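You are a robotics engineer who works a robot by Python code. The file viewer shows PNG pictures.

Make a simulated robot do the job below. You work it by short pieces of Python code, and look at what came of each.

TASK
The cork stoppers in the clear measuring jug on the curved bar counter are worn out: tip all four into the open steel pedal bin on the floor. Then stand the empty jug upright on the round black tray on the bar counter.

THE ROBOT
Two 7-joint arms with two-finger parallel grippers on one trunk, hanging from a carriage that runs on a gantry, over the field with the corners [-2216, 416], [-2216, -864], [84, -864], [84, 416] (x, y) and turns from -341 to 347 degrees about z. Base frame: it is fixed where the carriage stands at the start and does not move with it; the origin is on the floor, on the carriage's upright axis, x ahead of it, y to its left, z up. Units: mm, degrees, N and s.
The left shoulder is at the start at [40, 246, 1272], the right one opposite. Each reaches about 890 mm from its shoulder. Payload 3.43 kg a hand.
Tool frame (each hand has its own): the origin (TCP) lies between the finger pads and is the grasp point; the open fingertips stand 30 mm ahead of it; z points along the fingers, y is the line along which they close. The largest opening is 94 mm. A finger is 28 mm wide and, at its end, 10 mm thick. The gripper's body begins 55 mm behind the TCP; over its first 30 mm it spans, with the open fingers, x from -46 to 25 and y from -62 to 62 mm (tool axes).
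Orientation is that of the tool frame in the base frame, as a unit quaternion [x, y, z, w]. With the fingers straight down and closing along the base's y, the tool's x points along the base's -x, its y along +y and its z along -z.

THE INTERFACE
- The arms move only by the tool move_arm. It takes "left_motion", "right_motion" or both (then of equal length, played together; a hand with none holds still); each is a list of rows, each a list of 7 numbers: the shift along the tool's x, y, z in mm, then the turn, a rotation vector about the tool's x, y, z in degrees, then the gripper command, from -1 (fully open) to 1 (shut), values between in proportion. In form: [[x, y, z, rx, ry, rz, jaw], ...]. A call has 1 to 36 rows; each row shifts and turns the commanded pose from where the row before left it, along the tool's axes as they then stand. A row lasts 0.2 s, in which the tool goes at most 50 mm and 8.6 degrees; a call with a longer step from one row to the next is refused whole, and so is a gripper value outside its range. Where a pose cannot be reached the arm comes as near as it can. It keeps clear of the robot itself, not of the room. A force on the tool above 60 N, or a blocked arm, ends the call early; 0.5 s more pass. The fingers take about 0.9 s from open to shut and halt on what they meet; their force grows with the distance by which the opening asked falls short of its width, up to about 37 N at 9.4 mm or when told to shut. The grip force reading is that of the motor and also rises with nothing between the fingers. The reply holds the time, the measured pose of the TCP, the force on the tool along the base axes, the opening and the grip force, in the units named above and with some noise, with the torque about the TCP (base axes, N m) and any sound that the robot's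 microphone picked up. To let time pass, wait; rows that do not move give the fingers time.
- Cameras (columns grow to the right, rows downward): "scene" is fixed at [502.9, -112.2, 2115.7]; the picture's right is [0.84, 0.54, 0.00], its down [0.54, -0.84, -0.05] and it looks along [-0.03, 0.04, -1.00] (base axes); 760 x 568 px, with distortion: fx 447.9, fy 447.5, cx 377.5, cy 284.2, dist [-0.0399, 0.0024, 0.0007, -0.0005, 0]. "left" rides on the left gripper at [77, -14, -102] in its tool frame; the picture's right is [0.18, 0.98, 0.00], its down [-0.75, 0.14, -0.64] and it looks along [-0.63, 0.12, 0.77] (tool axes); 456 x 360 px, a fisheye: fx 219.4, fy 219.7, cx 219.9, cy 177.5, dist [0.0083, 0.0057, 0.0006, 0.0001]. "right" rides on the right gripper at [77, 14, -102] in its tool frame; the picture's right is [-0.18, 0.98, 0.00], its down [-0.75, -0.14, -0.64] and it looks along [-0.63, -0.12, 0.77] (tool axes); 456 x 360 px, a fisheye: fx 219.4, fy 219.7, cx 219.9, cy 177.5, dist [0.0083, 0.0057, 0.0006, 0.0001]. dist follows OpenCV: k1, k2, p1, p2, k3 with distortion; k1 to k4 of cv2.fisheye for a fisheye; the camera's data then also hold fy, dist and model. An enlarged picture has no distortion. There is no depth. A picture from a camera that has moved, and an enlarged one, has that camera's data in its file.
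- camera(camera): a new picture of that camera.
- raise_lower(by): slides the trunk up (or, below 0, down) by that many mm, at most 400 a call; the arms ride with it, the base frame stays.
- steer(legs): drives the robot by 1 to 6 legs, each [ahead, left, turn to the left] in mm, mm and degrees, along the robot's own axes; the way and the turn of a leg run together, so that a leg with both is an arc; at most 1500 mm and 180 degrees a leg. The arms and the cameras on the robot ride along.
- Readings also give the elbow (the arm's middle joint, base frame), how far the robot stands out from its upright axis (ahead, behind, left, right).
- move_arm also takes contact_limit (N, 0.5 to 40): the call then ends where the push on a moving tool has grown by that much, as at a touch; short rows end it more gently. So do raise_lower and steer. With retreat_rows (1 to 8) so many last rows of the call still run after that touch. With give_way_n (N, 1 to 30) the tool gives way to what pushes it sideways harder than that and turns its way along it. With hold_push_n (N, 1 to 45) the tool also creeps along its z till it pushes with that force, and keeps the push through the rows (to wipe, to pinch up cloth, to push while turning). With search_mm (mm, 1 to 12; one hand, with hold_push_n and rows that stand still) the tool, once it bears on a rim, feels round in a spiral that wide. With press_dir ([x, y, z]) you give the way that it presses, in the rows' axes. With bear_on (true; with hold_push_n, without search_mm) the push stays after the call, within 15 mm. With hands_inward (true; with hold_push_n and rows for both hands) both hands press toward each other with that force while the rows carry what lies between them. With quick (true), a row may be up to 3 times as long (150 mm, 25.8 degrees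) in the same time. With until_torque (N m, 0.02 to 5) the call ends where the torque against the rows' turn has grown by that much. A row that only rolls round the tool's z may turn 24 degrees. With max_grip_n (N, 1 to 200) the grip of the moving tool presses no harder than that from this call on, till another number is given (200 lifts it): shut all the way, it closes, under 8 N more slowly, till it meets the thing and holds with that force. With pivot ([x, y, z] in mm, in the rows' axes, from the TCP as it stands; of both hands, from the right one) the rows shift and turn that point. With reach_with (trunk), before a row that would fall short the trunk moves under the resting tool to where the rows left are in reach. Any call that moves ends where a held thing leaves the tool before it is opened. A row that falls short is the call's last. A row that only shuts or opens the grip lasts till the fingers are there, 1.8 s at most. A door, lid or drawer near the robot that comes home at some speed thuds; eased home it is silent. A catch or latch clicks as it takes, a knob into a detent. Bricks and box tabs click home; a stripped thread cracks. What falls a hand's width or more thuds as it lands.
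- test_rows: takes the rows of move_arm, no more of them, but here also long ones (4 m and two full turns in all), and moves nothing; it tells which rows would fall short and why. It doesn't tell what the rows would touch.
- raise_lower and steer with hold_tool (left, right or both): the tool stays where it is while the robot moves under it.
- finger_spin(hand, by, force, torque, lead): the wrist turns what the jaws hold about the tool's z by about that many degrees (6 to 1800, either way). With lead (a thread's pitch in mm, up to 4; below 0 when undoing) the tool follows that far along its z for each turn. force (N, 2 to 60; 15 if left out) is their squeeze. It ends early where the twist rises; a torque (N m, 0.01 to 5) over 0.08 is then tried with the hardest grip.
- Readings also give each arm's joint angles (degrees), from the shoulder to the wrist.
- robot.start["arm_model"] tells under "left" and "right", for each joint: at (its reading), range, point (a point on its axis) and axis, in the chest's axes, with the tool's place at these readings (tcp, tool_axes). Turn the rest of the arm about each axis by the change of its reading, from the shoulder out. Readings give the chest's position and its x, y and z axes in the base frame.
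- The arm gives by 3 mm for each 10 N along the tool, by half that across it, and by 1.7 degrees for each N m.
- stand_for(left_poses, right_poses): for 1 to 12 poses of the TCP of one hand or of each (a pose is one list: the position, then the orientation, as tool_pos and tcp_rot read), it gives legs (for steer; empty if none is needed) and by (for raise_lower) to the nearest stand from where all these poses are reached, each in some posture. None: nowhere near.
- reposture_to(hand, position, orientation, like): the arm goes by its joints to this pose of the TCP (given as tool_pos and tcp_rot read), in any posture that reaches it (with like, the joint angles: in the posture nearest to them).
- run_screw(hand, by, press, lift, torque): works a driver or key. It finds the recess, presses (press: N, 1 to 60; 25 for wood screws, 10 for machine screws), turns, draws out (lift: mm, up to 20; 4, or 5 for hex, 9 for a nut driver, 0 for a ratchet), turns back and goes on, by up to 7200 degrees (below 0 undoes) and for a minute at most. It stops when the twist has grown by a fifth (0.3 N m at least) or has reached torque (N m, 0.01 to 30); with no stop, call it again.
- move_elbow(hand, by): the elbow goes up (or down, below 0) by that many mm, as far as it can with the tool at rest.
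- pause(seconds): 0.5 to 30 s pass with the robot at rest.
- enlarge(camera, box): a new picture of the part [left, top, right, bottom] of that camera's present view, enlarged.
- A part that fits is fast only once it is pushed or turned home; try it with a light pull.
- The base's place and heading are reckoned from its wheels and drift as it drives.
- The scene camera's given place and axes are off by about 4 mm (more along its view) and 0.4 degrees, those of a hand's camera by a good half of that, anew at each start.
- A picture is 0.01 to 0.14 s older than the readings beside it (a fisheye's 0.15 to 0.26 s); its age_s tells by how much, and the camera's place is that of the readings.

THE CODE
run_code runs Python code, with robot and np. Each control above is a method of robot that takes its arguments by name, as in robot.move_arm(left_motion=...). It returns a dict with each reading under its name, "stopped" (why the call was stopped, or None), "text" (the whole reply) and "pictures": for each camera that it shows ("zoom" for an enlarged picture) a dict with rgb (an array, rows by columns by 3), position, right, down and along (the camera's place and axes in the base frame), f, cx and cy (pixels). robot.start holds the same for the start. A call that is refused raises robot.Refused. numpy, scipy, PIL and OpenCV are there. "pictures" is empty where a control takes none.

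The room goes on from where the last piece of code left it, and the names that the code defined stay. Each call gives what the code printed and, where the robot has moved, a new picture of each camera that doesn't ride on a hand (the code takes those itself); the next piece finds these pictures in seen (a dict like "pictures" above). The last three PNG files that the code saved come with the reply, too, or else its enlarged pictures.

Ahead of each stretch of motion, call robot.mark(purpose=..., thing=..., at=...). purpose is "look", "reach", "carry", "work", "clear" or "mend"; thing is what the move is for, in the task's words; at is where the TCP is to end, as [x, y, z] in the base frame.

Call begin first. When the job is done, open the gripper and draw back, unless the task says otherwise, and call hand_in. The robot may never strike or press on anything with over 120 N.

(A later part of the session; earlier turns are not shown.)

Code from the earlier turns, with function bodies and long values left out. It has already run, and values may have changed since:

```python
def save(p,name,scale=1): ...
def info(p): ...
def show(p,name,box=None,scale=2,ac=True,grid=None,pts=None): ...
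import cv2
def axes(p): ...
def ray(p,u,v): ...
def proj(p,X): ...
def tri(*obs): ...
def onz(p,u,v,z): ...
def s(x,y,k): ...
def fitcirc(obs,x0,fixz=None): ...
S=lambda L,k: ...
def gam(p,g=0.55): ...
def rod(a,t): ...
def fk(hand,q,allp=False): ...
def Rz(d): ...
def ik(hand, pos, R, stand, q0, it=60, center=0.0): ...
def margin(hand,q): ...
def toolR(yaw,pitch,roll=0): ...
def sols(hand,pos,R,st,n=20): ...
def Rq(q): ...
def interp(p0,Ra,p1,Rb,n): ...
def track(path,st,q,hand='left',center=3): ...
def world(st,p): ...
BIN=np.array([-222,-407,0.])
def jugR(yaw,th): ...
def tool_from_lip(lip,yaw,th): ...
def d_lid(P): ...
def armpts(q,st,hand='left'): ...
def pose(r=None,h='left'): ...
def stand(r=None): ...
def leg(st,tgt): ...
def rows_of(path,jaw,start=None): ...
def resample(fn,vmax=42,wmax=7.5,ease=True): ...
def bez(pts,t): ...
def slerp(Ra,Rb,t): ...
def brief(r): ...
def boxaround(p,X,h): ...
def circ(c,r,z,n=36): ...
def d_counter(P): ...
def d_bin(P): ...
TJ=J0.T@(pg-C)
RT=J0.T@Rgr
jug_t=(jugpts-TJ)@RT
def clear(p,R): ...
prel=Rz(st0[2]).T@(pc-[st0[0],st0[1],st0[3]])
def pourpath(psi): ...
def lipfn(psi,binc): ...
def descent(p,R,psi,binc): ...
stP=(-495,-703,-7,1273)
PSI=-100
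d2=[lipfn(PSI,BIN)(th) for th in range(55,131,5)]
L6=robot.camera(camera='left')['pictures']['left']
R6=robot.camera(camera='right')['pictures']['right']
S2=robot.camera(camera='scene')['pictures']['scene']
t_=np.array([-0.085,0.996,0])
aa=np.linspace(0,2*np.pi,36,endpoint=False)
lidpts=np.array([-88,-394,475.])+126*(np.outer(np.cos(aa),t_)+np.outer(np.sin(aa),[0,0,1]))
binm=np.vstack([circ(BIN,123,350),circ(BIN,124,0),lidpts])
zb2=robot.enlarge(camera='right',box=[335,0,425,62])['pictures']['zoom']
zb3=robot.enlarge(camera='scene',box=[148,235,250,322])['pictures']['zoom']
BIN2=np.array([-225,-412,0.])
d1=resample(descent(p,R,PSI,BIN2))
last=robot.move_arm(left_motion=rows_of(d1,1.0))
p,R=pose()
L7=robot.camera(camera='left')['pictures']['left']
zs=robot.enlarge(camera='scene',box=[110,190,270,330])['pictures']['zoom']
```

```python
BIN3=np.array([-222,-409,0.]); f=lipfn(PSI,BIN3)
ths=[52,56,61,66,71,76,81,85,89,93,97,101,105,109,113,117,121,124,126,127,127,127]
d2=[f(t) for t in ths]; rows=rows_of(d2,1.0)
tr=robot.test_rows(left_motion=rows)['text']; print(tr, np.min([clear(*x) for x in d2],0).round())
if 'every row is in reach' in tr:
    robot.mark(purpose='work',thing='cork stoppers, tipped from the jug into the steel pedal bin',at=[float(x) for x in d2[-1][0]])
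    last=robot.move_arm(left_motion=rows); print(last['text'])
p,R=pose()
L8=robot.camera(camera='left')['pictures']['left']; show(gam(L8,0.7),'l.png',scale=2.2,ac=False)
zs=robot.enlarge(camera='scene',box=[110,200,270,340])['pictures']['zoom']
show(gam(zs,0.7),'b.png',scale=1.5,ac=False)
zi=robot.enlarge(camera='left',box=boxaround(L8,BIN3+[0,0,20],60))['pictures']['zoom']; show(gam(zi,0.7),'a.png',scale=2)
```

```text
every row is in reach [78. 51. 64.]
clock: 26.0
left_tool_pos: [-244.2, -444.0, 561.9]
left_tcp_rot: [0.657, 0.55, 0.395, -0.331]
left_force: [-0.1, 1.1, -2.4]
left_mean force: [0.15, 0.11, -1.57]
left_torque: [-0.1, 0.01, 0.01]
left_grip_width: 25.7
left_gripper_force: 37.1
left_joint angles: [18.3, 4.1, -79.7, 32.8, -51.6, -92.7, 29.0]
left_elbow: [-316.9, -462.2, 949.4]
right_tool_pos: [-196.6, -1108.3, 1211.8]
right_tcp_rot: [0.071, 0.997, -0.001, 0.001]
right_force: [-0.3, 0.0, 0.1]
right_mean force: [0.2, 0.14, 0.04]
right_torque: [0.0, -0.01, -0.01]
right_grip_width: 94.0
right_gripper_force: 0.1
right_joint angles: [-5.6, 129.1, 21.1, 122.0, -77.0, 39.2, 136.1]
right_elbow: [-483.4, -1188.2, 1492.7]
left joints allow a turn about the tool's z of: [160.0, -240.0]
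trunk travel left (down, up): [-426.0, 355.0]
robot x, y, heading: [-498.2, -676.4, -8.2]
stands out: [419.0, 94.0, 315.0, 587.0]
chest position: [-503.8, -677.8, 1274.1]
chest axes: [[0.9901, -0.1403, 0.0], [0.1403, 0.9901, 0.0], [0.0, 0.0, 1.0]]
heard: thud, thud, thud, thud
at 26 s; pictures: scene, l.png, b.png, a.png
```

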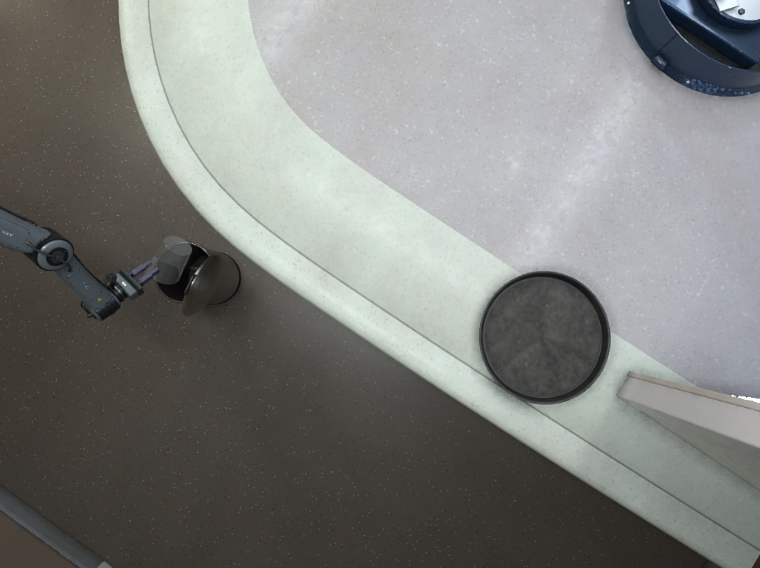

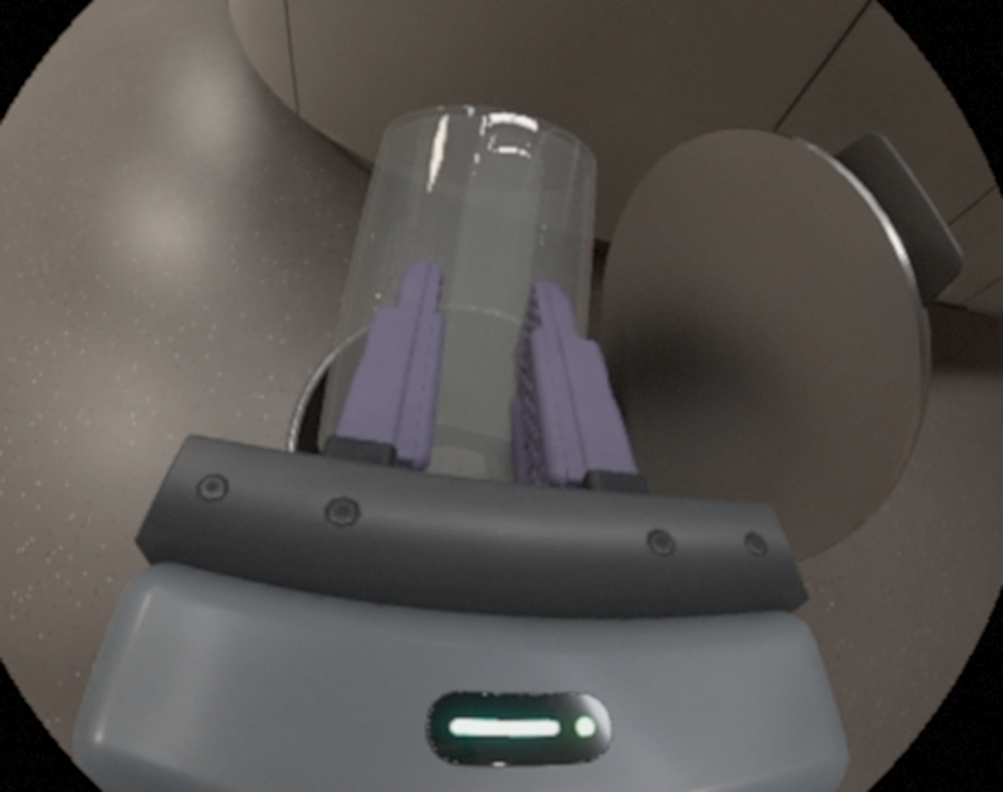

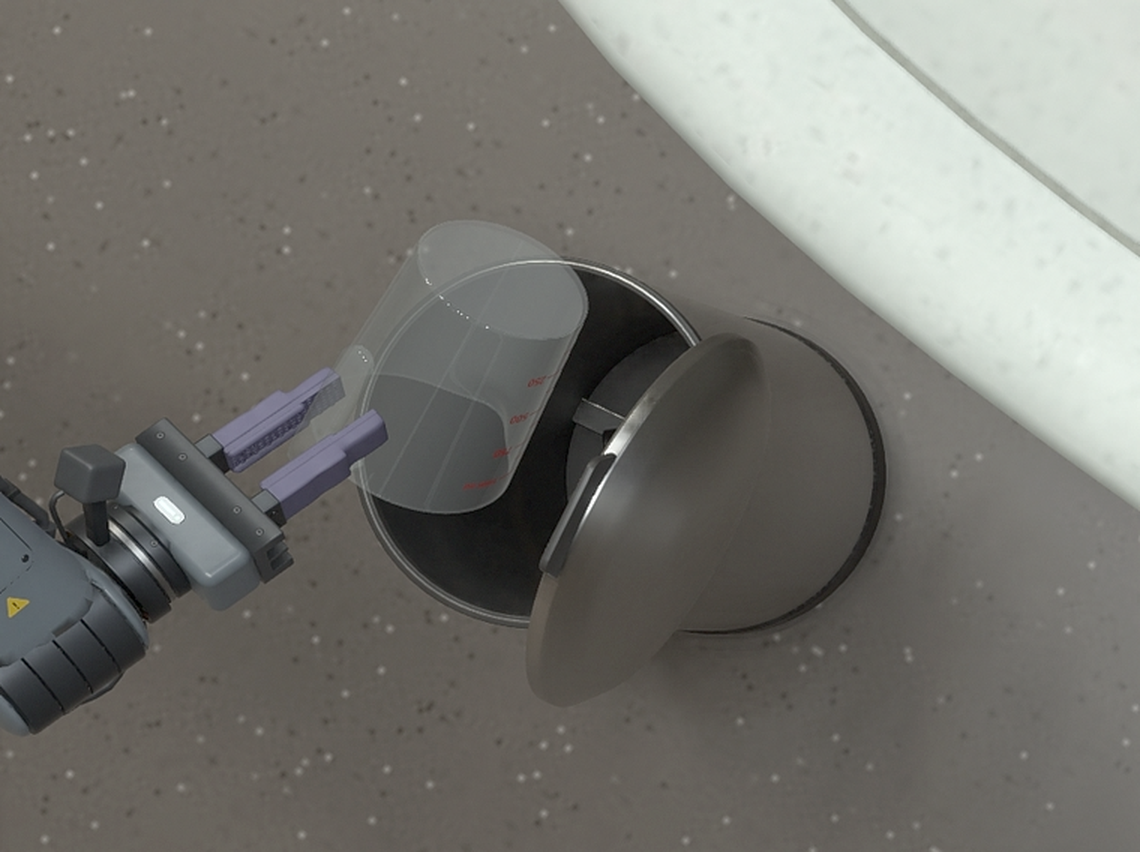

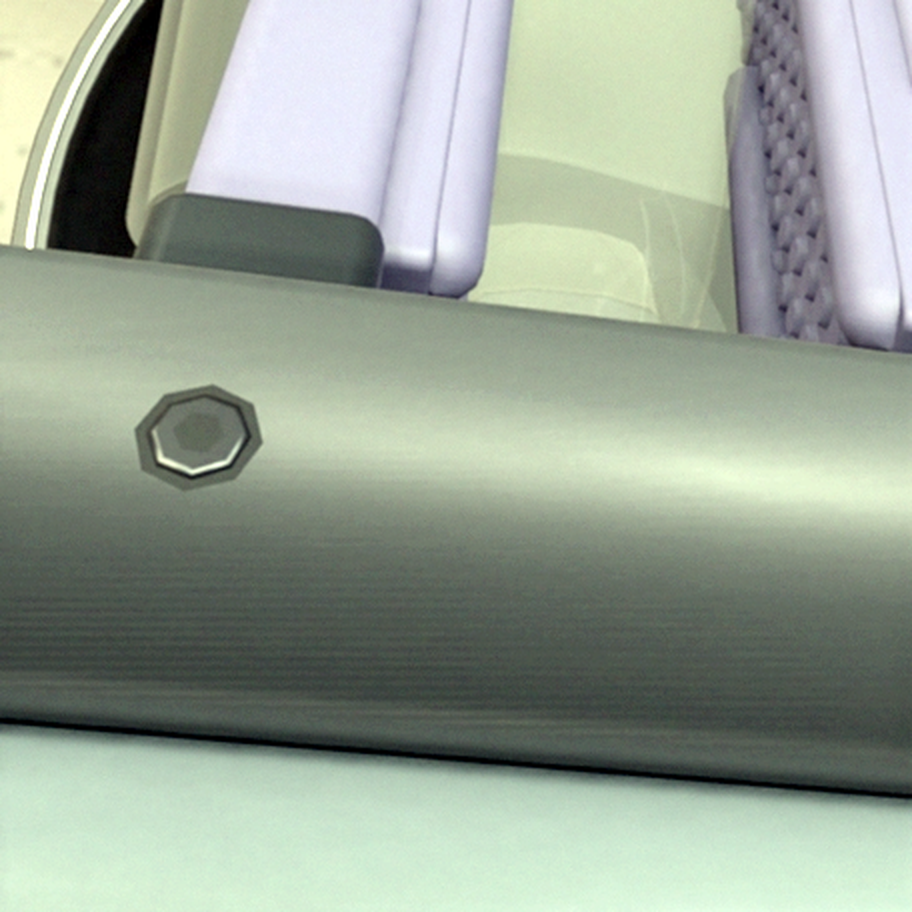

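```python
TRAY=np.array([911,62,927.])
def tool_from_base(b,yaw): J=jugR(yaw,0); return np.array(b)+J@TJ,J@RT
stN=stand(); qn=np.array(last['left_joint angles']); pn,Rn=pose()
Jm=jugR(PSI,70); pm=np.array([-243,-475,715.]); Rm=Jm@RT
u1=resample(lambda t:(bez([pn,pn+[0,0,70],pm],t),slerp(Rn,Rm,t)))
Q1,E1=track(u1,stN,qn); print(len(u1),E1.max(),Q1[-1].round(),np.min([clear(*x) for x in u1],0).round(),(pm+Rm@[77,-14,-102]).round())
def rise(p,R,pe,yaw1,th0=70):
    res0=(jugR(PSI,th0)@RT).T@R
    return lambda t:(bez([p,p+[10,-30,200],pe+[-120,20,0],pe],t),jugR(PSI+(yaw1-PSI)*t,th0*(1-t)**1.2)@RT@slerp(res0,np.eye(3),t))
res=[]
for hd in (-8,-25,-40):
 for cy in (-250,-130,0):
  for yaw in (-20,-40,-60,-80):
    st=(76,cy,hd,1273)
    pp,Rp=tool_from_base(TRAY,yaw); pa=pp+[0,0,75]
    if np.linalg.norm(pp-190*Rp[:,2]-world(st,[40,246,0]))>660: continue
    rel=Rz(hd).T@(pa-[76,cy,1273]); pe=world(stN,rel); y1=yaw-hd+stN[2]
    u2=resample(rise(pm,Rm,pe,y1))
    Q,E=track(u2,stN,Q1[-1]); Q3,E3=track([(pp,Rp),(pp-70*Rp[:,2],Rp)],st,Q[-1])
    if max(E.max(),E3.max())>2: continue
    res.append((round(min(margin('left',q) for q in np.vstack([Q,Q3]))),hd,cy,yaw,len(u2),pe.round().tolist(),round(min(d_counter(armpts(q,stN)).min() for q in Q)),np.min([clear(*x) for x in u2],0).round().tolist(),Q3[0].round().tolist()))
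for r in sorted(res,reverse=True): print(r)
```

```text
10 0.00484748761282731 [-27.  12.  -2. 114. -65. -84. -20.] [171.  65.  96.] [-245. -406.  823.]
at 26 s; pictures: none, as the robot has not moved
```

```python
print(qn); print(Q1.round())
print(robot.test_rows(left_motion=rows_of(u1,1.0))['text'])
qm_alt,er=ik('left',pm,Rm,stN,[35,70,-115,100,-10,-40,15],center=3); print(qm_alt.round(),er)
for hd in (-8,-25,-40):
 for cy in (-250,-130,0):
  for yaw in (-20,-40,-60,-80):
    st=(76,cy,hd,1273); pp,Rp=tool_from_base(TRAY,yaw)
    d=np.linalg.norm(pp-190*Rp[:,2]-world(st,[40,246,0]))
    if d>670: continue
    o=sols('left',pp+[0,0,40],Rp,st,10)
    print(hd,cy,yaw,round(d),[(q.round().astype(int).tolist(),round(margin('left',q))) for q in o[:2]])
```

```text
[ 18.3   4.1 -79.7  32.8 -51.6 -92.7  29. ]
[[ 17.   7. -77.  39. -57. -94.  33.]
 [ 15.  12. -71.  50. -64. -97.  36.]
 [ 10.  19. -63.  65. -66. -99.  34.]
 [  5.  24. -56.  78. -65. -97.  27.]
 [  1.  29. -50.  88. -63. -94.  21.]
 [ -5.  31. -42.  97. -62. -90.  15.]
 [-11.  31. -32. 104. -62. -86.   8.]
 [-19.  26. -19. 109. -64. -84.  -1.]
 [-24.  18.  -7. 113. -66. -84. -12.]
 [-27.  12.  -2. 114. -65. -84. -20.]]
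every row is in reach
[  44.   50. -100.  115.  -61.  -47.   56.] 0.0005614320461102735
-8 -250 -20 559 [([36, 60, -28, 86, -32, -12, 68], 52), ([-58, 125, 19, 87, 14, -6, 115], 8)]
-8 -250 -40 629 [([75, 65, -83, 65, -22, 28, 72], 62), ([77, 65, -88, 65, -19, 28, 74], 59)]
-8 -130 -20 536 [([72, 61, -82, 93, -16, -21, 90], 51), ([100, 58, -121, 94, -5, -19, 104], 26)]
-8 -130 -40 592 [([51, 53, -41, 75, -40, 4, 59], 44), ([42, 37, -7, 70, -59, -12, 40], 25)]
-8 0 -20 540 [([72, 46, -80, 92, -19, -35, 92], 52), ([108, 36, -135, 92, -5, -30, 124], 12)]
-8 0 -40 579 [([78, 50, -88, 82, -17, -2, 84], 59), ([65, 48, -67, 81, -26, -5, 74], 58)]
-8 0 -60 650 [([64, -1, 63, 40, -64, -77, -28], 20), ([63, 23, -11, 34, -71, -9, 15], 13)]
-25 -250 -20 511 [([-40, 72, 38, 99, -23, -8, 78], 26), ([119, 102, -129, 99, -14, -6, 85], 18)]
-25 -250 -40 586 [([29, 96, -54, 80, 1, 28, 87], 51), ([15, 51, 38, 66, -76, -7, 31], 8)]
-25 -130 -20 478 [([2, 44, 22, 105, -44, -34, 60], 39), ([59, 89, -76, 107, -8, -22, 95], 37)]
-25 -130 -40 540 [([76, 90, -93, 93, -9, 11, 84], 51), ([13, 46, 28, 86, -65, -13, 45], 19)]
-25 -130 -60 624 [([77, 80, -90, 67, -19, 43, 69], 57), ([-61, 107, 23, 67, 20, 43, 97], 5)]
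-25 0 -20 474 [([22, 58, -20, 107, -25, -43, 76], 37), ([-52, 124, 20, 108, 0, -36, 124], 14)]
-25 0 -40 516 [([20, 62, -12, 97, -35, -12, 68], 47), ([21, 64, -16, 97, -33, -11, 70], 47)]
-25 0 -60 591 [([63, 72, -70, 77, -25, 25, 69], 59), ([63, -4, 67, 76, 34, -105, -118], 10)]
-40 -250 -20 490 [([85, 124, -106, 105, -5, -1, 88], 23), ([107, 128, -111, 104, -20, -3, 78], 19)]
-40 -250 -40 570 [([38, 113, -93, 82, 34, 27, 106], 34), ([69, 116, -102, 85, 8, 31, 89], 31)]
-40 -250 -60 660 [([77, 102, -110, 54, 11, 65, 86], 37), ([90, 102, -110, 53, -18, 65, 63], 37)]
-40 -130 -20 443 [([127, 125, -124, 114, -26, -22, 78], 22), ([57, -2, 77, 112, 56, -92, -123], 21)]
-40 -130 -40 512 [([68, 113, -97, 100, 3, 13, 88], 34), ([91, 115, -107, 99, -10, 13, 80], 32)]
-40 -130 -60 598 [([94, 105, -109, 76, -19, 44, 67], 38), ([-35, 70, 51, 68, -58, 33, 40], 26)]
-40 0 -20 426 [([35, -13, 69, 116, -49, -70, -6], 10), ([94, -15, 105, 116, 55, -66, -156], 8)]
-40 0 -40 475 [([76, 103, -97, 108, -4, -5, 89], 36), ([105, 106, -118, 108, -12, -5, 84], 29)]
-40 0 -60 554 [([74, 99, -94, 89, -7, 28, 79], 48), ([3, 52, 40, 79, -74, 1, 38], 10)]
-40 0 -80 643 [([81, 84, -97, 59, -25, 59, 59], 50), ([56, 79, -58, 51, -52, 55, 37], 32)]
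at 26 s; pictures: scene
```

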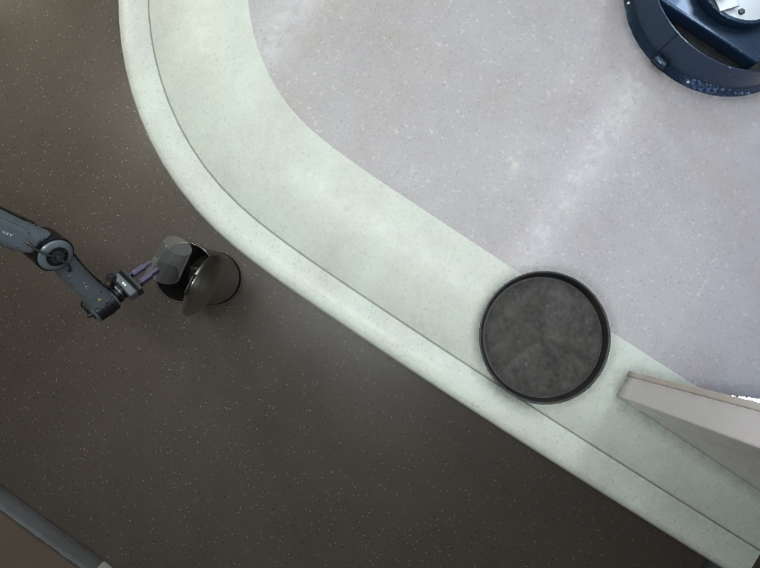

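```python
THM=66
pm=np.array([-233,-385,615.]); Rm=jugR(PSI,THM)@RT
u1=resample(lambda t:(bez([pn,pn+[2,15,30],pm],t),slerp(Rn,Rm,t)))
Q1,E1=track(u1,stN,qn); print(len(u1),E1.max(),Q1[-1].round(),np.min([clear(*x) for x in u1],0).round(),(pm+Rm@[77,-14,-102]).round())
def rise(p,R,pe,yaw1,th0=THM):
    res0=(jugR(PSI,th0)@RT).T@R
    return lambda t:(bez([p,p+[15,20,190],pe+[-220,10,-60],pe],t),jugR(PSI+(yaw1-PSI)*t,th0*(1-t)**1.6)@RT@slerp(res0,np.eye(3),t))
res=[]
for hd,cy,yaw in [(-8,-250,-20),(-8,-250,-40),(-8,-180,-40),(-8,-130,-40),(-8,-250,-30),(-20,-130,-55),(-20,-200,-45),(-8,-330,-20)]:
    st=(76,cy,hd,1273)
    pp,Rp=tool_from_base(TRAY,yaw); pa=pp+[0,0,75]
    rel=Rz(hd).T@(pa-[76,cy,1273]); pe=world(stN,rel); y1=yaw-hd+stN[2]
    u2=resample(rise(pm,Rm,pe,y1))
    Q,E=track(u2,stN,Q1[-1]); Q3,E3=track([(pp,Rp),(pp-70*Rp[:,2],Rp)],st,Q[-1])
    print(round(max(E.max(),E3.max()),1),round(min(margin('left',q) for q in np.vstack([Q,Q3]))),hd,cy,yaw,len(u2),pe.round().tolist(),round(min(d_counter(armpts(q,stN)).min() for q in Q)),np.min([clear(*x) for x in u2],0).round().tolist(),Q3[0].round().tolist(), robot.test_rows(left_motion=rows_of(u1+u2,1.0)[:36])['text'][:60])
```

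```text
11 0.0005646934504673642 [ 19.  57. -80.  96. -34. -37.  14.] [169.  64.  94.] [-234. -309.  718.]
0.0 27 -8 -250 -20 20 [246.0, -334.0, 1102.0] 152 [70.0, 34.0, 119.0] [42.0, 64.0, -46.0, 84.0, -21.0, -8.0, 73.0] every row is in reach
0.0 31 -8 -250 -40 20 [263.0, -304.0, 1102.0] 132 [37.0, 34.0, 120.0] [55.0, 58.0, -50.0, 58.0, -38.0, 23.0, 53.0] every row is in reach
0.0 29 -8 -180 -40 20 [262.0, -374.0, 1102.0] 155 [68.0, 34.0, 120.0] [52.0, 56.0, -49.0, 68.0, -34.0, 13.0, 58.0] every row is in reach
0.0 28 -8 -130 -40 20 [262.0, -424.0, 1102.0] 170 [92.0, 35.0, 120.0] [51.0, 53.0, -49.0, 73.0, -32.0, 7.0, 60.0] every row is in reach
0.0 29 -8 -250 -30 20 [253.0, -318.0, 1102.0] 141 [52.0, 36.0, 119.0] [46.0, 62.0, -46.0, 74.0, -27.0, 8.0, 65.0] every row is in reach
0.0 31 -20 -130 -55 19 [208.0, -251.0, 1102.0] 116 [22.0, 40.0, 120.0] [47.0, 68.0, -48.0, 64.0, -37.0, 31.0, 54.0] every row is in reach
0.0 30 -20 -200 -45 20 [183.0, -196.0, 1102.0] 99 [8.0, 46.0, 119.0] [37.0, 77.0, -47.0, 73.0, -21.0, 27.0, 67.0] every row is in reach
0.0 30 -8 -330 -20 20 [246.0, -254.0, 1102.0] 121 [35.0, 34.0, 119.0] [42.0, 67.0, -45.0, 76.0, -22.0, 3.0, 71.0] every row is in reach
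at 26 s; pictures: scene
```

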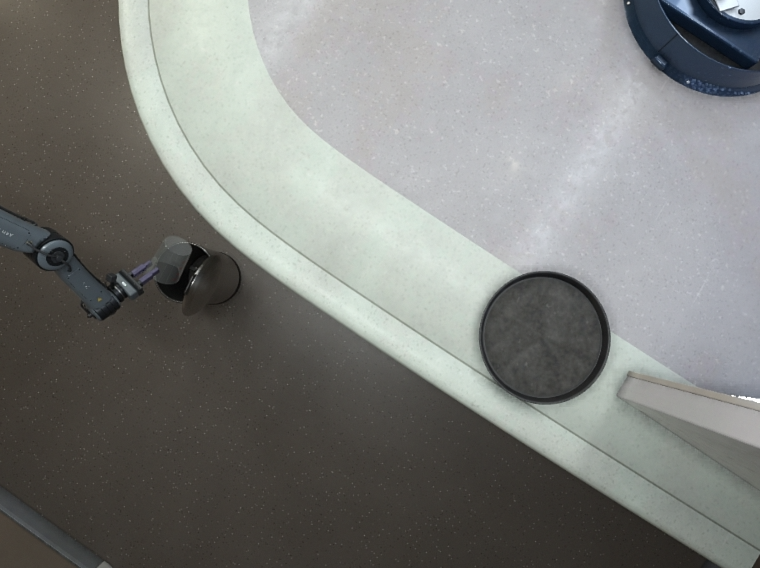

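```python
robot.mark(purpose='carry',thing='empty measuring jug, to the round black tray',at=[float(x) for x in tool_from_base(TRAY,-40)[0]])
last=robot.move_arm(left_motion=rows_of(u1,1.0)); brief(last); print([l for l in last['text'].split('\n') if 'heard' in l])
L9=robot.camera(camera='left')['pictures']['left']; show(gam(L9,0.7),'l.png',scale=2.2,ac=False)
zi=robot.enlarge(camera='left',box=boxaround(L9,BIN3+[0,0,20],48))['pictures']['zoom']; show(zi,'a.png',scale=2)
```

```text
stopped None
clock 28.6
left_tool_pos [-232.4, -387.2, 615.7]
left_tcp_rot [0.766, 0.643, 0.007, -0.01]
left_force [0.0, -0.5, -2.4]
left_torque [0.04, -0.02, 0.02]
left_grip_width 25.7
left_gripper_force 37.2
left_joint angles [24.1, 57.3, -86.2, 95.7, -34.6, -35.5, 17.1]
left_elbow [-305.9, -187.1, 1082.6]
robot x, y, heading [-498.2, -676.4, -8.2]
chest position [-503.7, -677.7, 1274.0]
[]
at 29 s; pictures: scene, l.png, a.png
```

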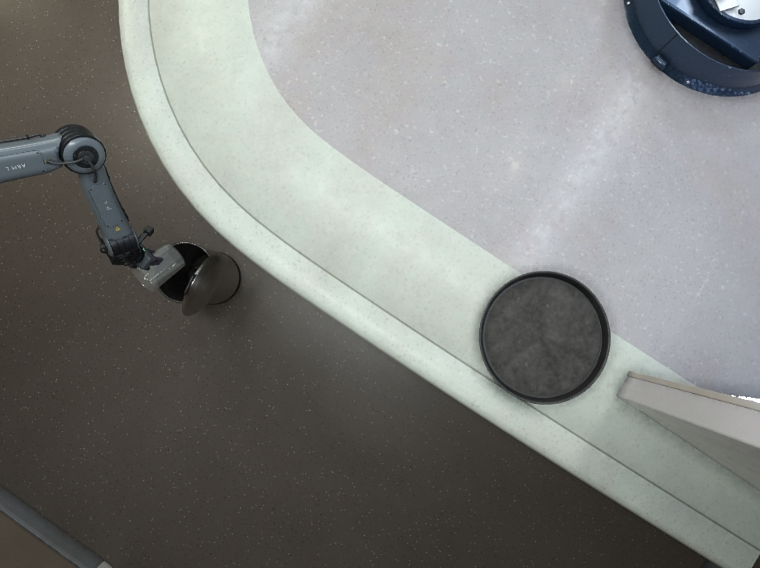

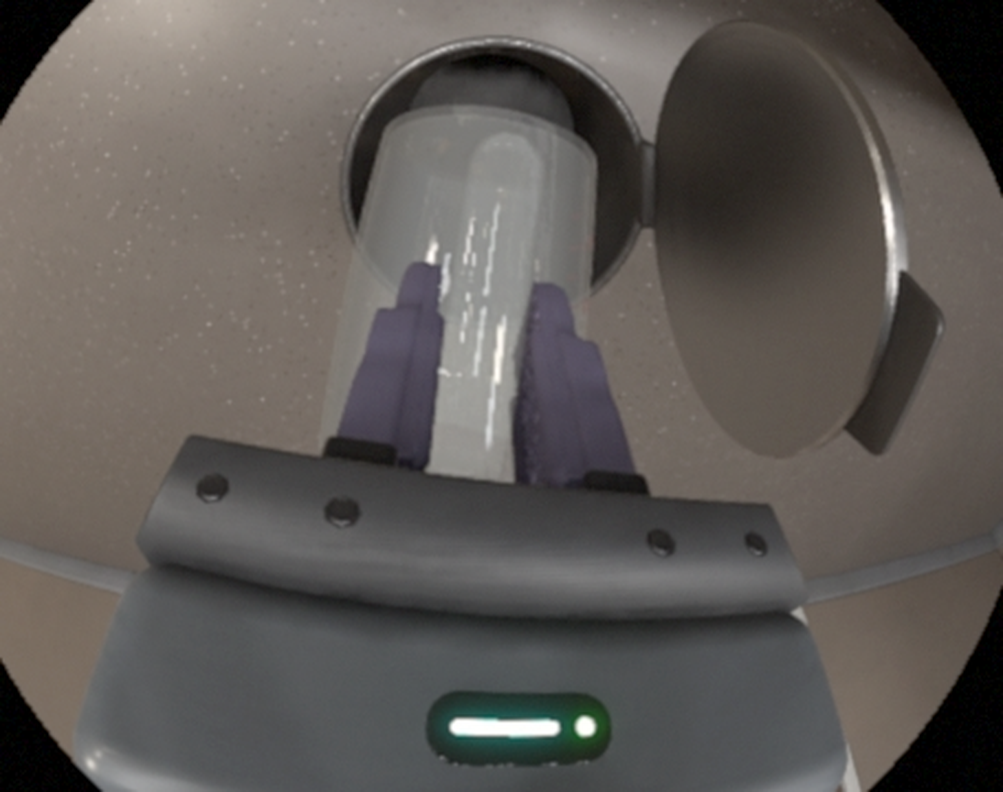

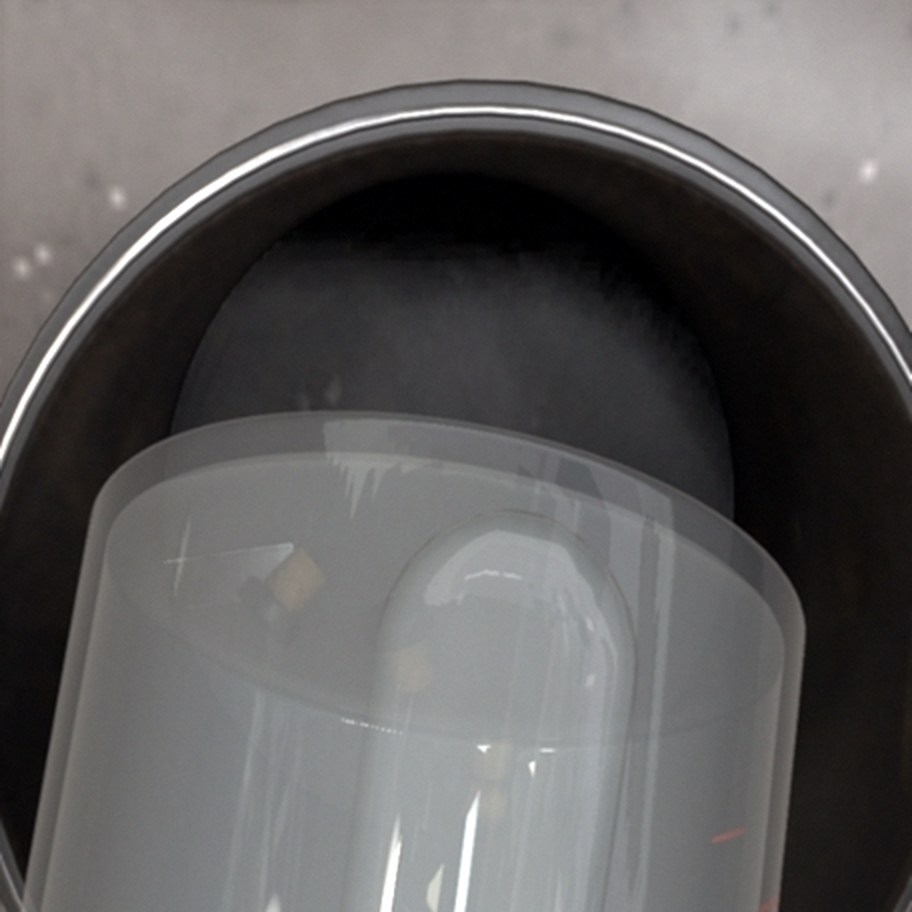

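```python
bx=boxaround(L9,BIN3+[0,-50,20],32)
ims=[robot.enlarge(camera='left',box=bx)['pictures']['zoom'] for _ in range(4)]
A=np.mean([np.asarray(i['rgb'],float) for i in ims],0)
rb=cv2.GaussianBlur(A[...,0]-A[...,2],(0,0),2); rb=np.clip((rb-np.median(rb))*25+40,0,255)
save({'rgb':np.hstack([A,np.dstack([rb]*3)])},'a.png',1)
p,R=pose()
def jugin(ang):  # jug points in the tool frame after pivoting about the bar by ang about tool y
    c=np.array([0,0,5.]); return (jug_t-c)@rod([0,1,0],np.radians(ang)).T+c
zs=robot.enlarge(camera='scene',box=[115,225,205,305])['pictures']['zoom']
show(gam(zs,0.7),'b.png',scale=1.5,ac=False,pts=proj(zs,jug_t@R.T+p))
for ang in (-12,-8,-4,0,4):
    P=jugin(ang)[:16]; print(ang,proj(L9,P@R.T+p)[:,1].min().round(1))
```

```text
-12 53.5
-8 47.0
-4 40.6
0 34.2
4 27.8
at 29 s; pictures: a.png, b.png
```

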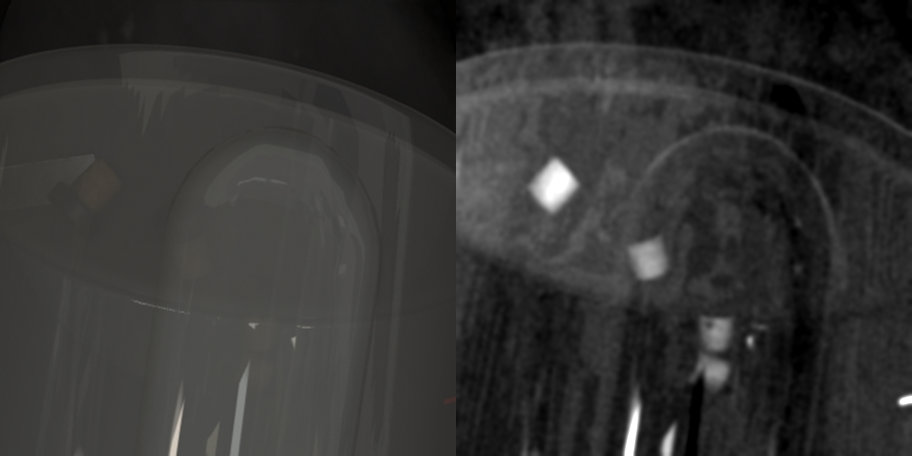

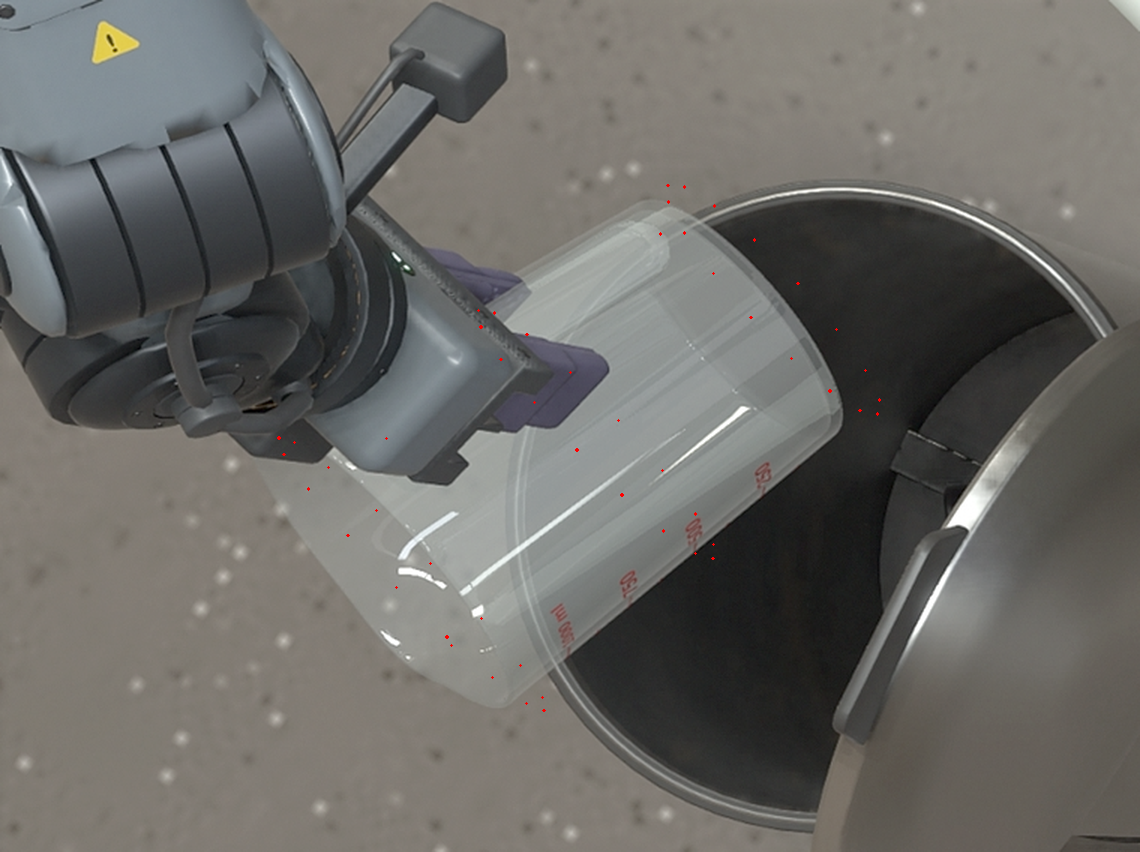

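```python
jug_t0=jug_t.copy()
def jugin(ang):
    c=np.array([0,0,5.]); return (jug_t0-c)@rod([0,1,0],np.radians(ang)).T+c
jug_t=np.vstack([jugin(-8),jugin(2)])
YT=-38; stT=(74,-135,-8.2,1273)
pp,Rp=tool_from_base(TRAY,YT); pa=pp+[0,0,80]
stN=stand(); rel=Rz(stT[2]).T@(pa-[stT[0],stT[1],stN[3]]); pe=world(stN,rel); y1=YT-stT[2]+stN[2]
p,R=pose(); res0=(jugR(PSI,THM)@RT).T@R
fn=lambda t:(bez([p,p+[-5,10,260],pe+[-250,-10,-50],pe],t),jugR(PSI+(y1-PSI)*t**1.2,THM*(1-t)**1.6)@RT@slerp(res0,np.eye(3),t))
u2=resample(fn); Q,E=track(u2,stN,last['left_joint angles'])
cl=np.min([clear(*x) for x in u2],0); print(len(u2),E.max(),min(margin('left',q) for q in Q),cl.round(),round(min(d_counter(armpts(q,stN)).min() for q in Q)))
rows=rows_of(u2,1.0); tr=robot.test_rows(left_motion=rows)['text']; print(tr)
if 'every row is in reach' in tr and cl.min()>45:
    last=robot.move_arm(left_motion=rows); brief(last); print([l for l in last['text'].split('\n') if 'heard' in l])
    L10=robot.camera(camera='left')['pictures']['left']; p,R=pose()
    show(gam(L10,0.8),'l.png',scale=2.2,ac=False,pts=proj(L10,jugin(0)[:16]@R.T+p))
```

```text
20 4.1598691373557516e-05 21.505508222116674 [109.  59. 121.] 183
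every row is in reach
stopped None
clock 33.0
left_tool_pos [259.4, -413.8, 1104.0]
left_tcp_rot [0.272, 0.799, -0.175, 0.507]
left_force [-0.3, -0.3, -2.2]
left_torque [0.11, 0.11, 0.0]
left_grip_width 25.7
left_gripper_force 37.0
left_joint angles [61.8, 58.7, -55.5, 78.1, -34.7, 5.2, 69.9]
left_elbow [-210.0, -191.8, 1196.0]
robot x, y, heading [-498.2, -676.4, -8.2]
chest position [-503.5, -678.2, 1275.8]
[]
at 33 s; pictures: scene, l.png
```

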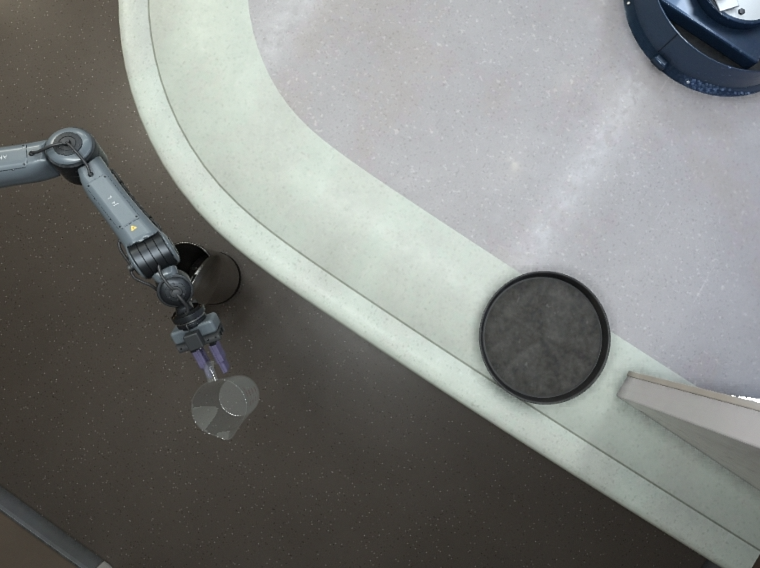

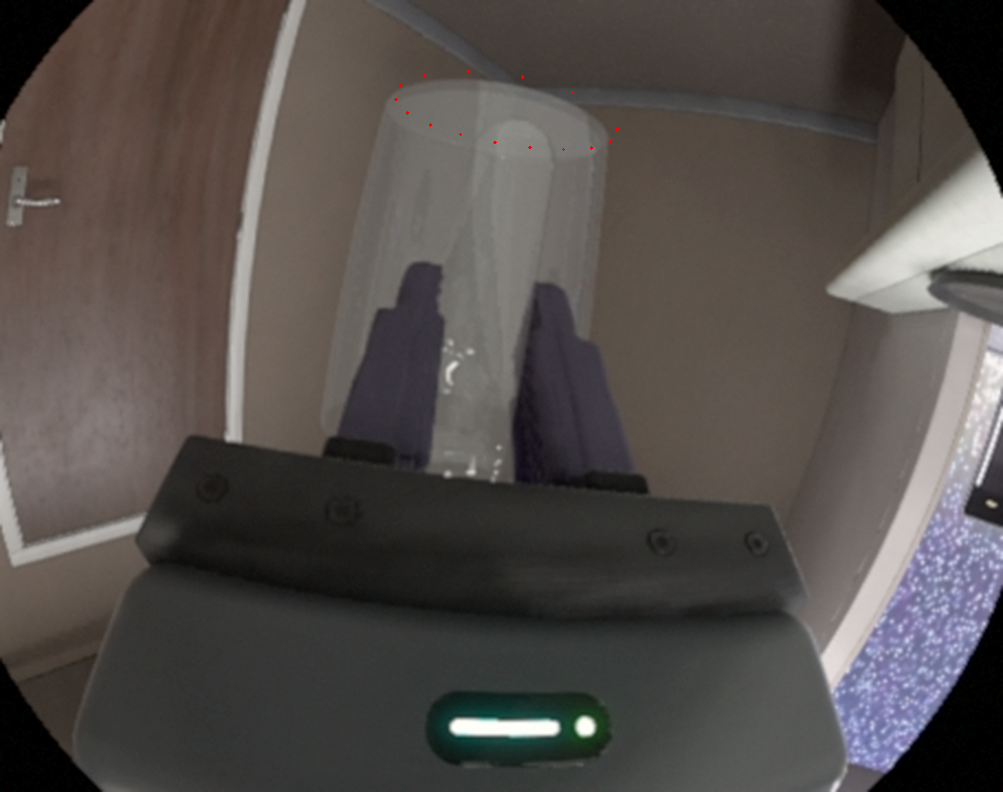

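```python
last=robot.steer(legs=[leg(stand(),stT)]); brief(last); print([l for l in last['text'].split('\n') if 'heard' in l])
p,R=pose()
L11=robot.camera(camera='left')['pictures']['left']
traym=np.vstack([circ([912,59],174,950),circ([914,60],160,926)])
show(gam(L11,0.8),'l.png',scale=2.2,ac=False,pts=proj(L11,traym))
zs=robot.enlarge(camera='scene',box=[450,250,650,420])['pictures']['zoom']
show(gam(zs,0.8),'b.png',scale=1.5,ac=False,pts=proj(zs,np.vstack([jugin(-1)@R.T+p,p+30*R[:,2]])))
R11=robot.camera(camera='right')['pictures']['right']; show(R11,'r.png',scale=2.2,ac=False,pts=proj(R11,traym))
```

```text
stopped None
clock 37.5
left_tool_pos [818.6, 144.4, 1104.3]
left_tcp_rot [0.267, 0.799, -0.174, 0.509]
left_force [0.8, 0.4, -2.4]
left_torque [0.07, 0.11, -0.01]
left_grip_width 25.7
left_gripper_force 37.3
left_joint angles [61.6, 58.8, -55.4, 78.2, -34.4, 5.4, 70.0]
left_elbow [348.3, 365.6, 1197.3]
robot x, y, heading [59.9, -127.9, -7.7]
chest position [59.5, -125.6, 1275.6]
[]
at 38 s; pictures: scene, l.png, b.png, r.png
```

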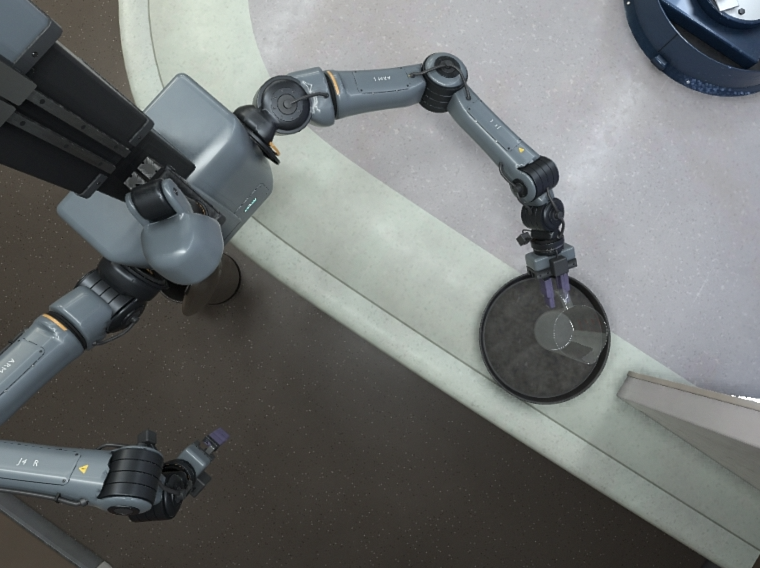

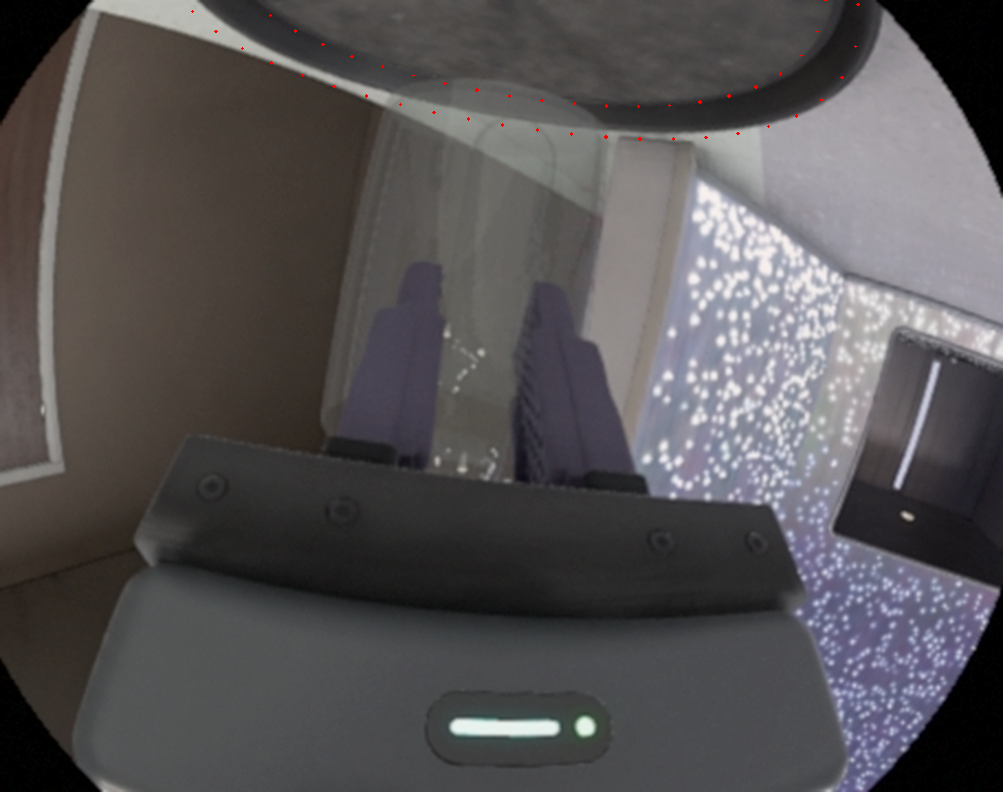

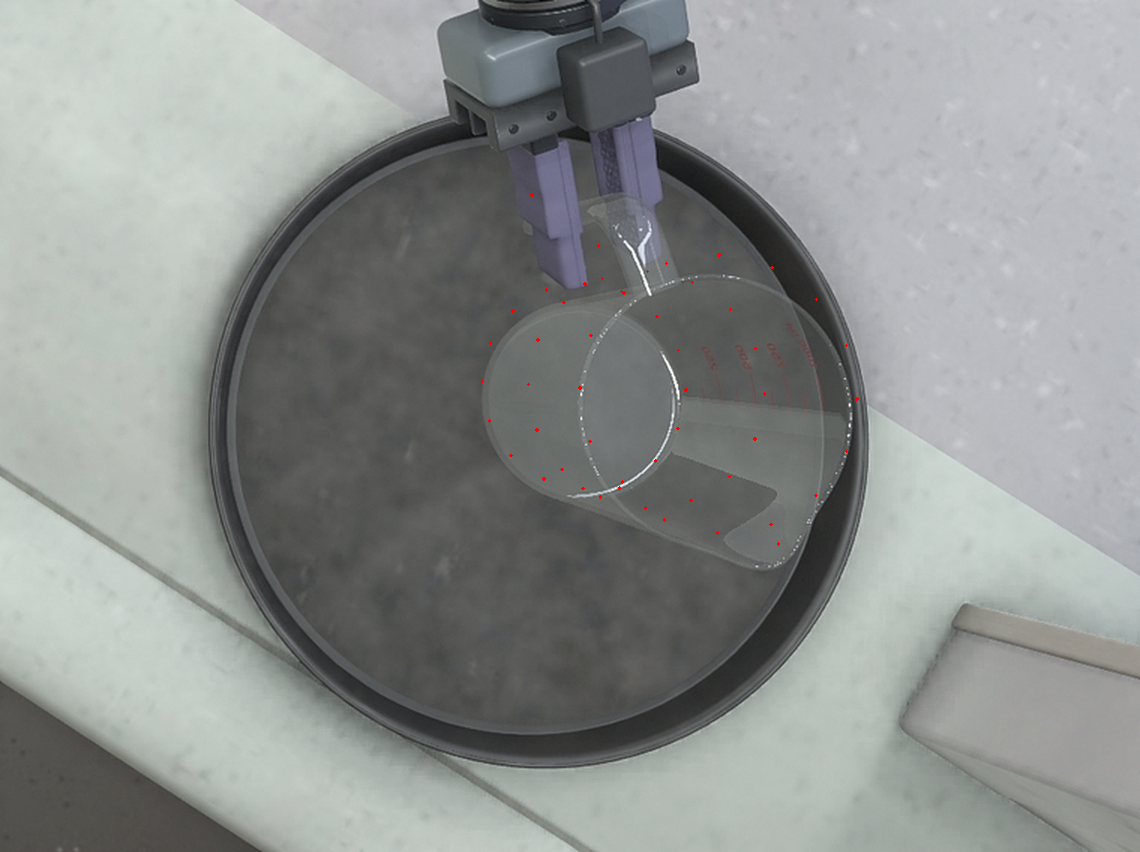

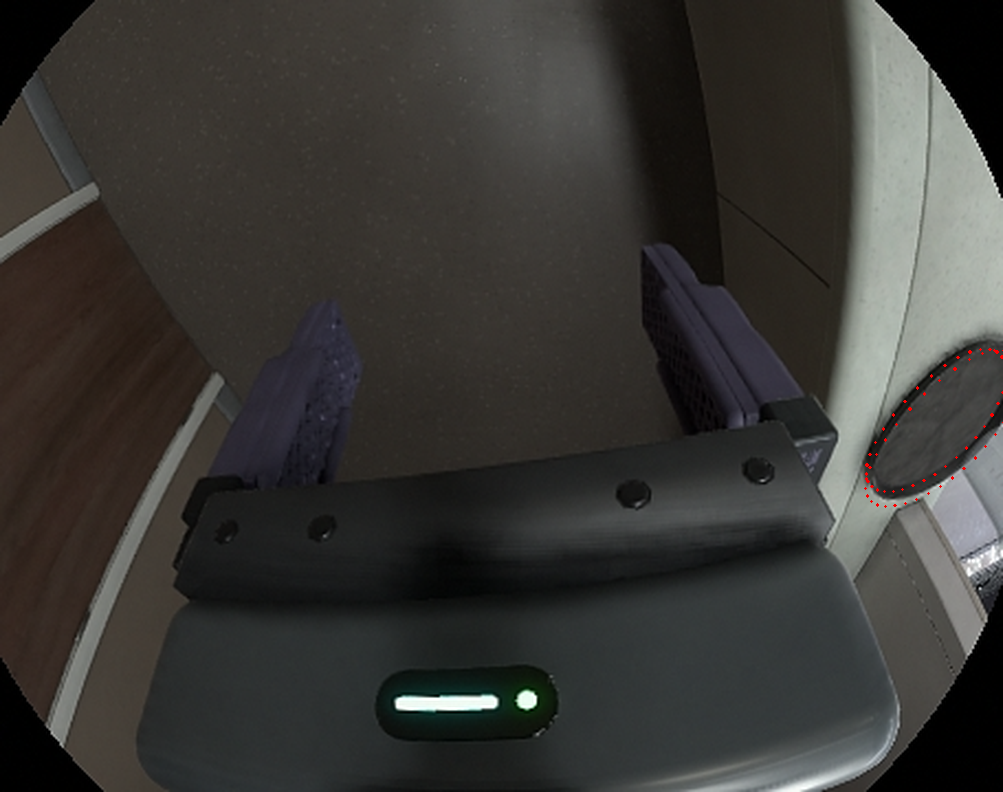

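```python
p,R=pose(); piv=rod([0,1,0],np.radians(-0.8)); c=np.array([0,0,5.])
base_t=piv@((-TJ)@RT-c)+c; RJ_t=piv@RT.T
Jc=R@RJ_t; yaw=np.degrees(np.arctan2(Jc[1,0],Jc[0,0])); print('jug up',Jc[:,2].round(3),yaw,(p+R@base_t).round(1))
Rp=Rz(yaw)@RJ_t.T; B=np.array([909,67,937.]); ph=B-Rp@base_t
robot.mark(purpose='carry',thing='empty measuring jug, onto the round black tray',at=[float(x) for x in ph-[0,0,13]])
path=resample(lambda t:(bez([p,ph+[0,0,35],ph],t),slerp(R,Rp,t*1.5)),vmax=18)
last=robot.move_arm(left_motion=rows_of(path,1.0)); brief(last)
p,R=pose()
path=[(p-[0,0,2.0*k],R) for k in range(1,12)]
last=robot.move_arm(left_motion=rows_of(path,1.0),contact_limit=2.5); brief(last)
p,R=pose(); print('base',(p+R@base_t).round(1))
L12=robot.camera(camera='left')['pictures']['left']; show(gam(L12,0.8),'l.png',scale=2.2,ac=False)
zj=robot.enlarge(camera='left',box=[160,0,300,110])['pictures']['zoom']; show(zj,'a.png',scale=2)
```

```text
jug up [-0.011  0.014  1.   ] -37.145765948379335 [ 898.1   84.2 1007.1]
stopped None
clock 39.4
left_tool_pos [831.2, 126.8, 1035.6]
left_tcp_rot [0.27, 0.804, -0.172, 0.502]
left_force [1.0, -1.1, -1.2]
left_torque [0.1, 0.12, 0.0]
left_grip_width 25.7
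left_gripper_force 36.5
left_joint angles [57.2, 53.3, -57.2, 72.1, -29.2, 5.6, 65.3]
left_elbow [361.7, 339.9, 1165.1]
robot x, y, heading [60.1, -127.8, -7.7]
chest position [59.7, -125.5, 1275.6]
stopped stopped in row 10 (left hand): the force on the tool changed by as much as was asked; the commanded pose now lies on the row's line, as far along as the tool got
clock 41.9
left_tool_pos [830.9, 126.3, 1020.3]
left_tcp_rot [0.271, 0.801, -0.171, 0.505]
left_force [0.1, 0.6, -1.0]
left_torque [0.04, -0.07, -0.02]
left_grip_width 25.7
left_gripper_force 37.0
left_joint angles [55.9, 52.6, -57.3, 71.0, -27.5, 6.2, 64.0]
left_elbow [362.0, 337.5, 1163.4]
robot x, y, heading [60.1, -127.8, -7.7]
chest position [59.8, -125.5, 1275.6]
base [909.6  66.9 922. ]
at 42 s; pictures: scene, l.png, a.png
```

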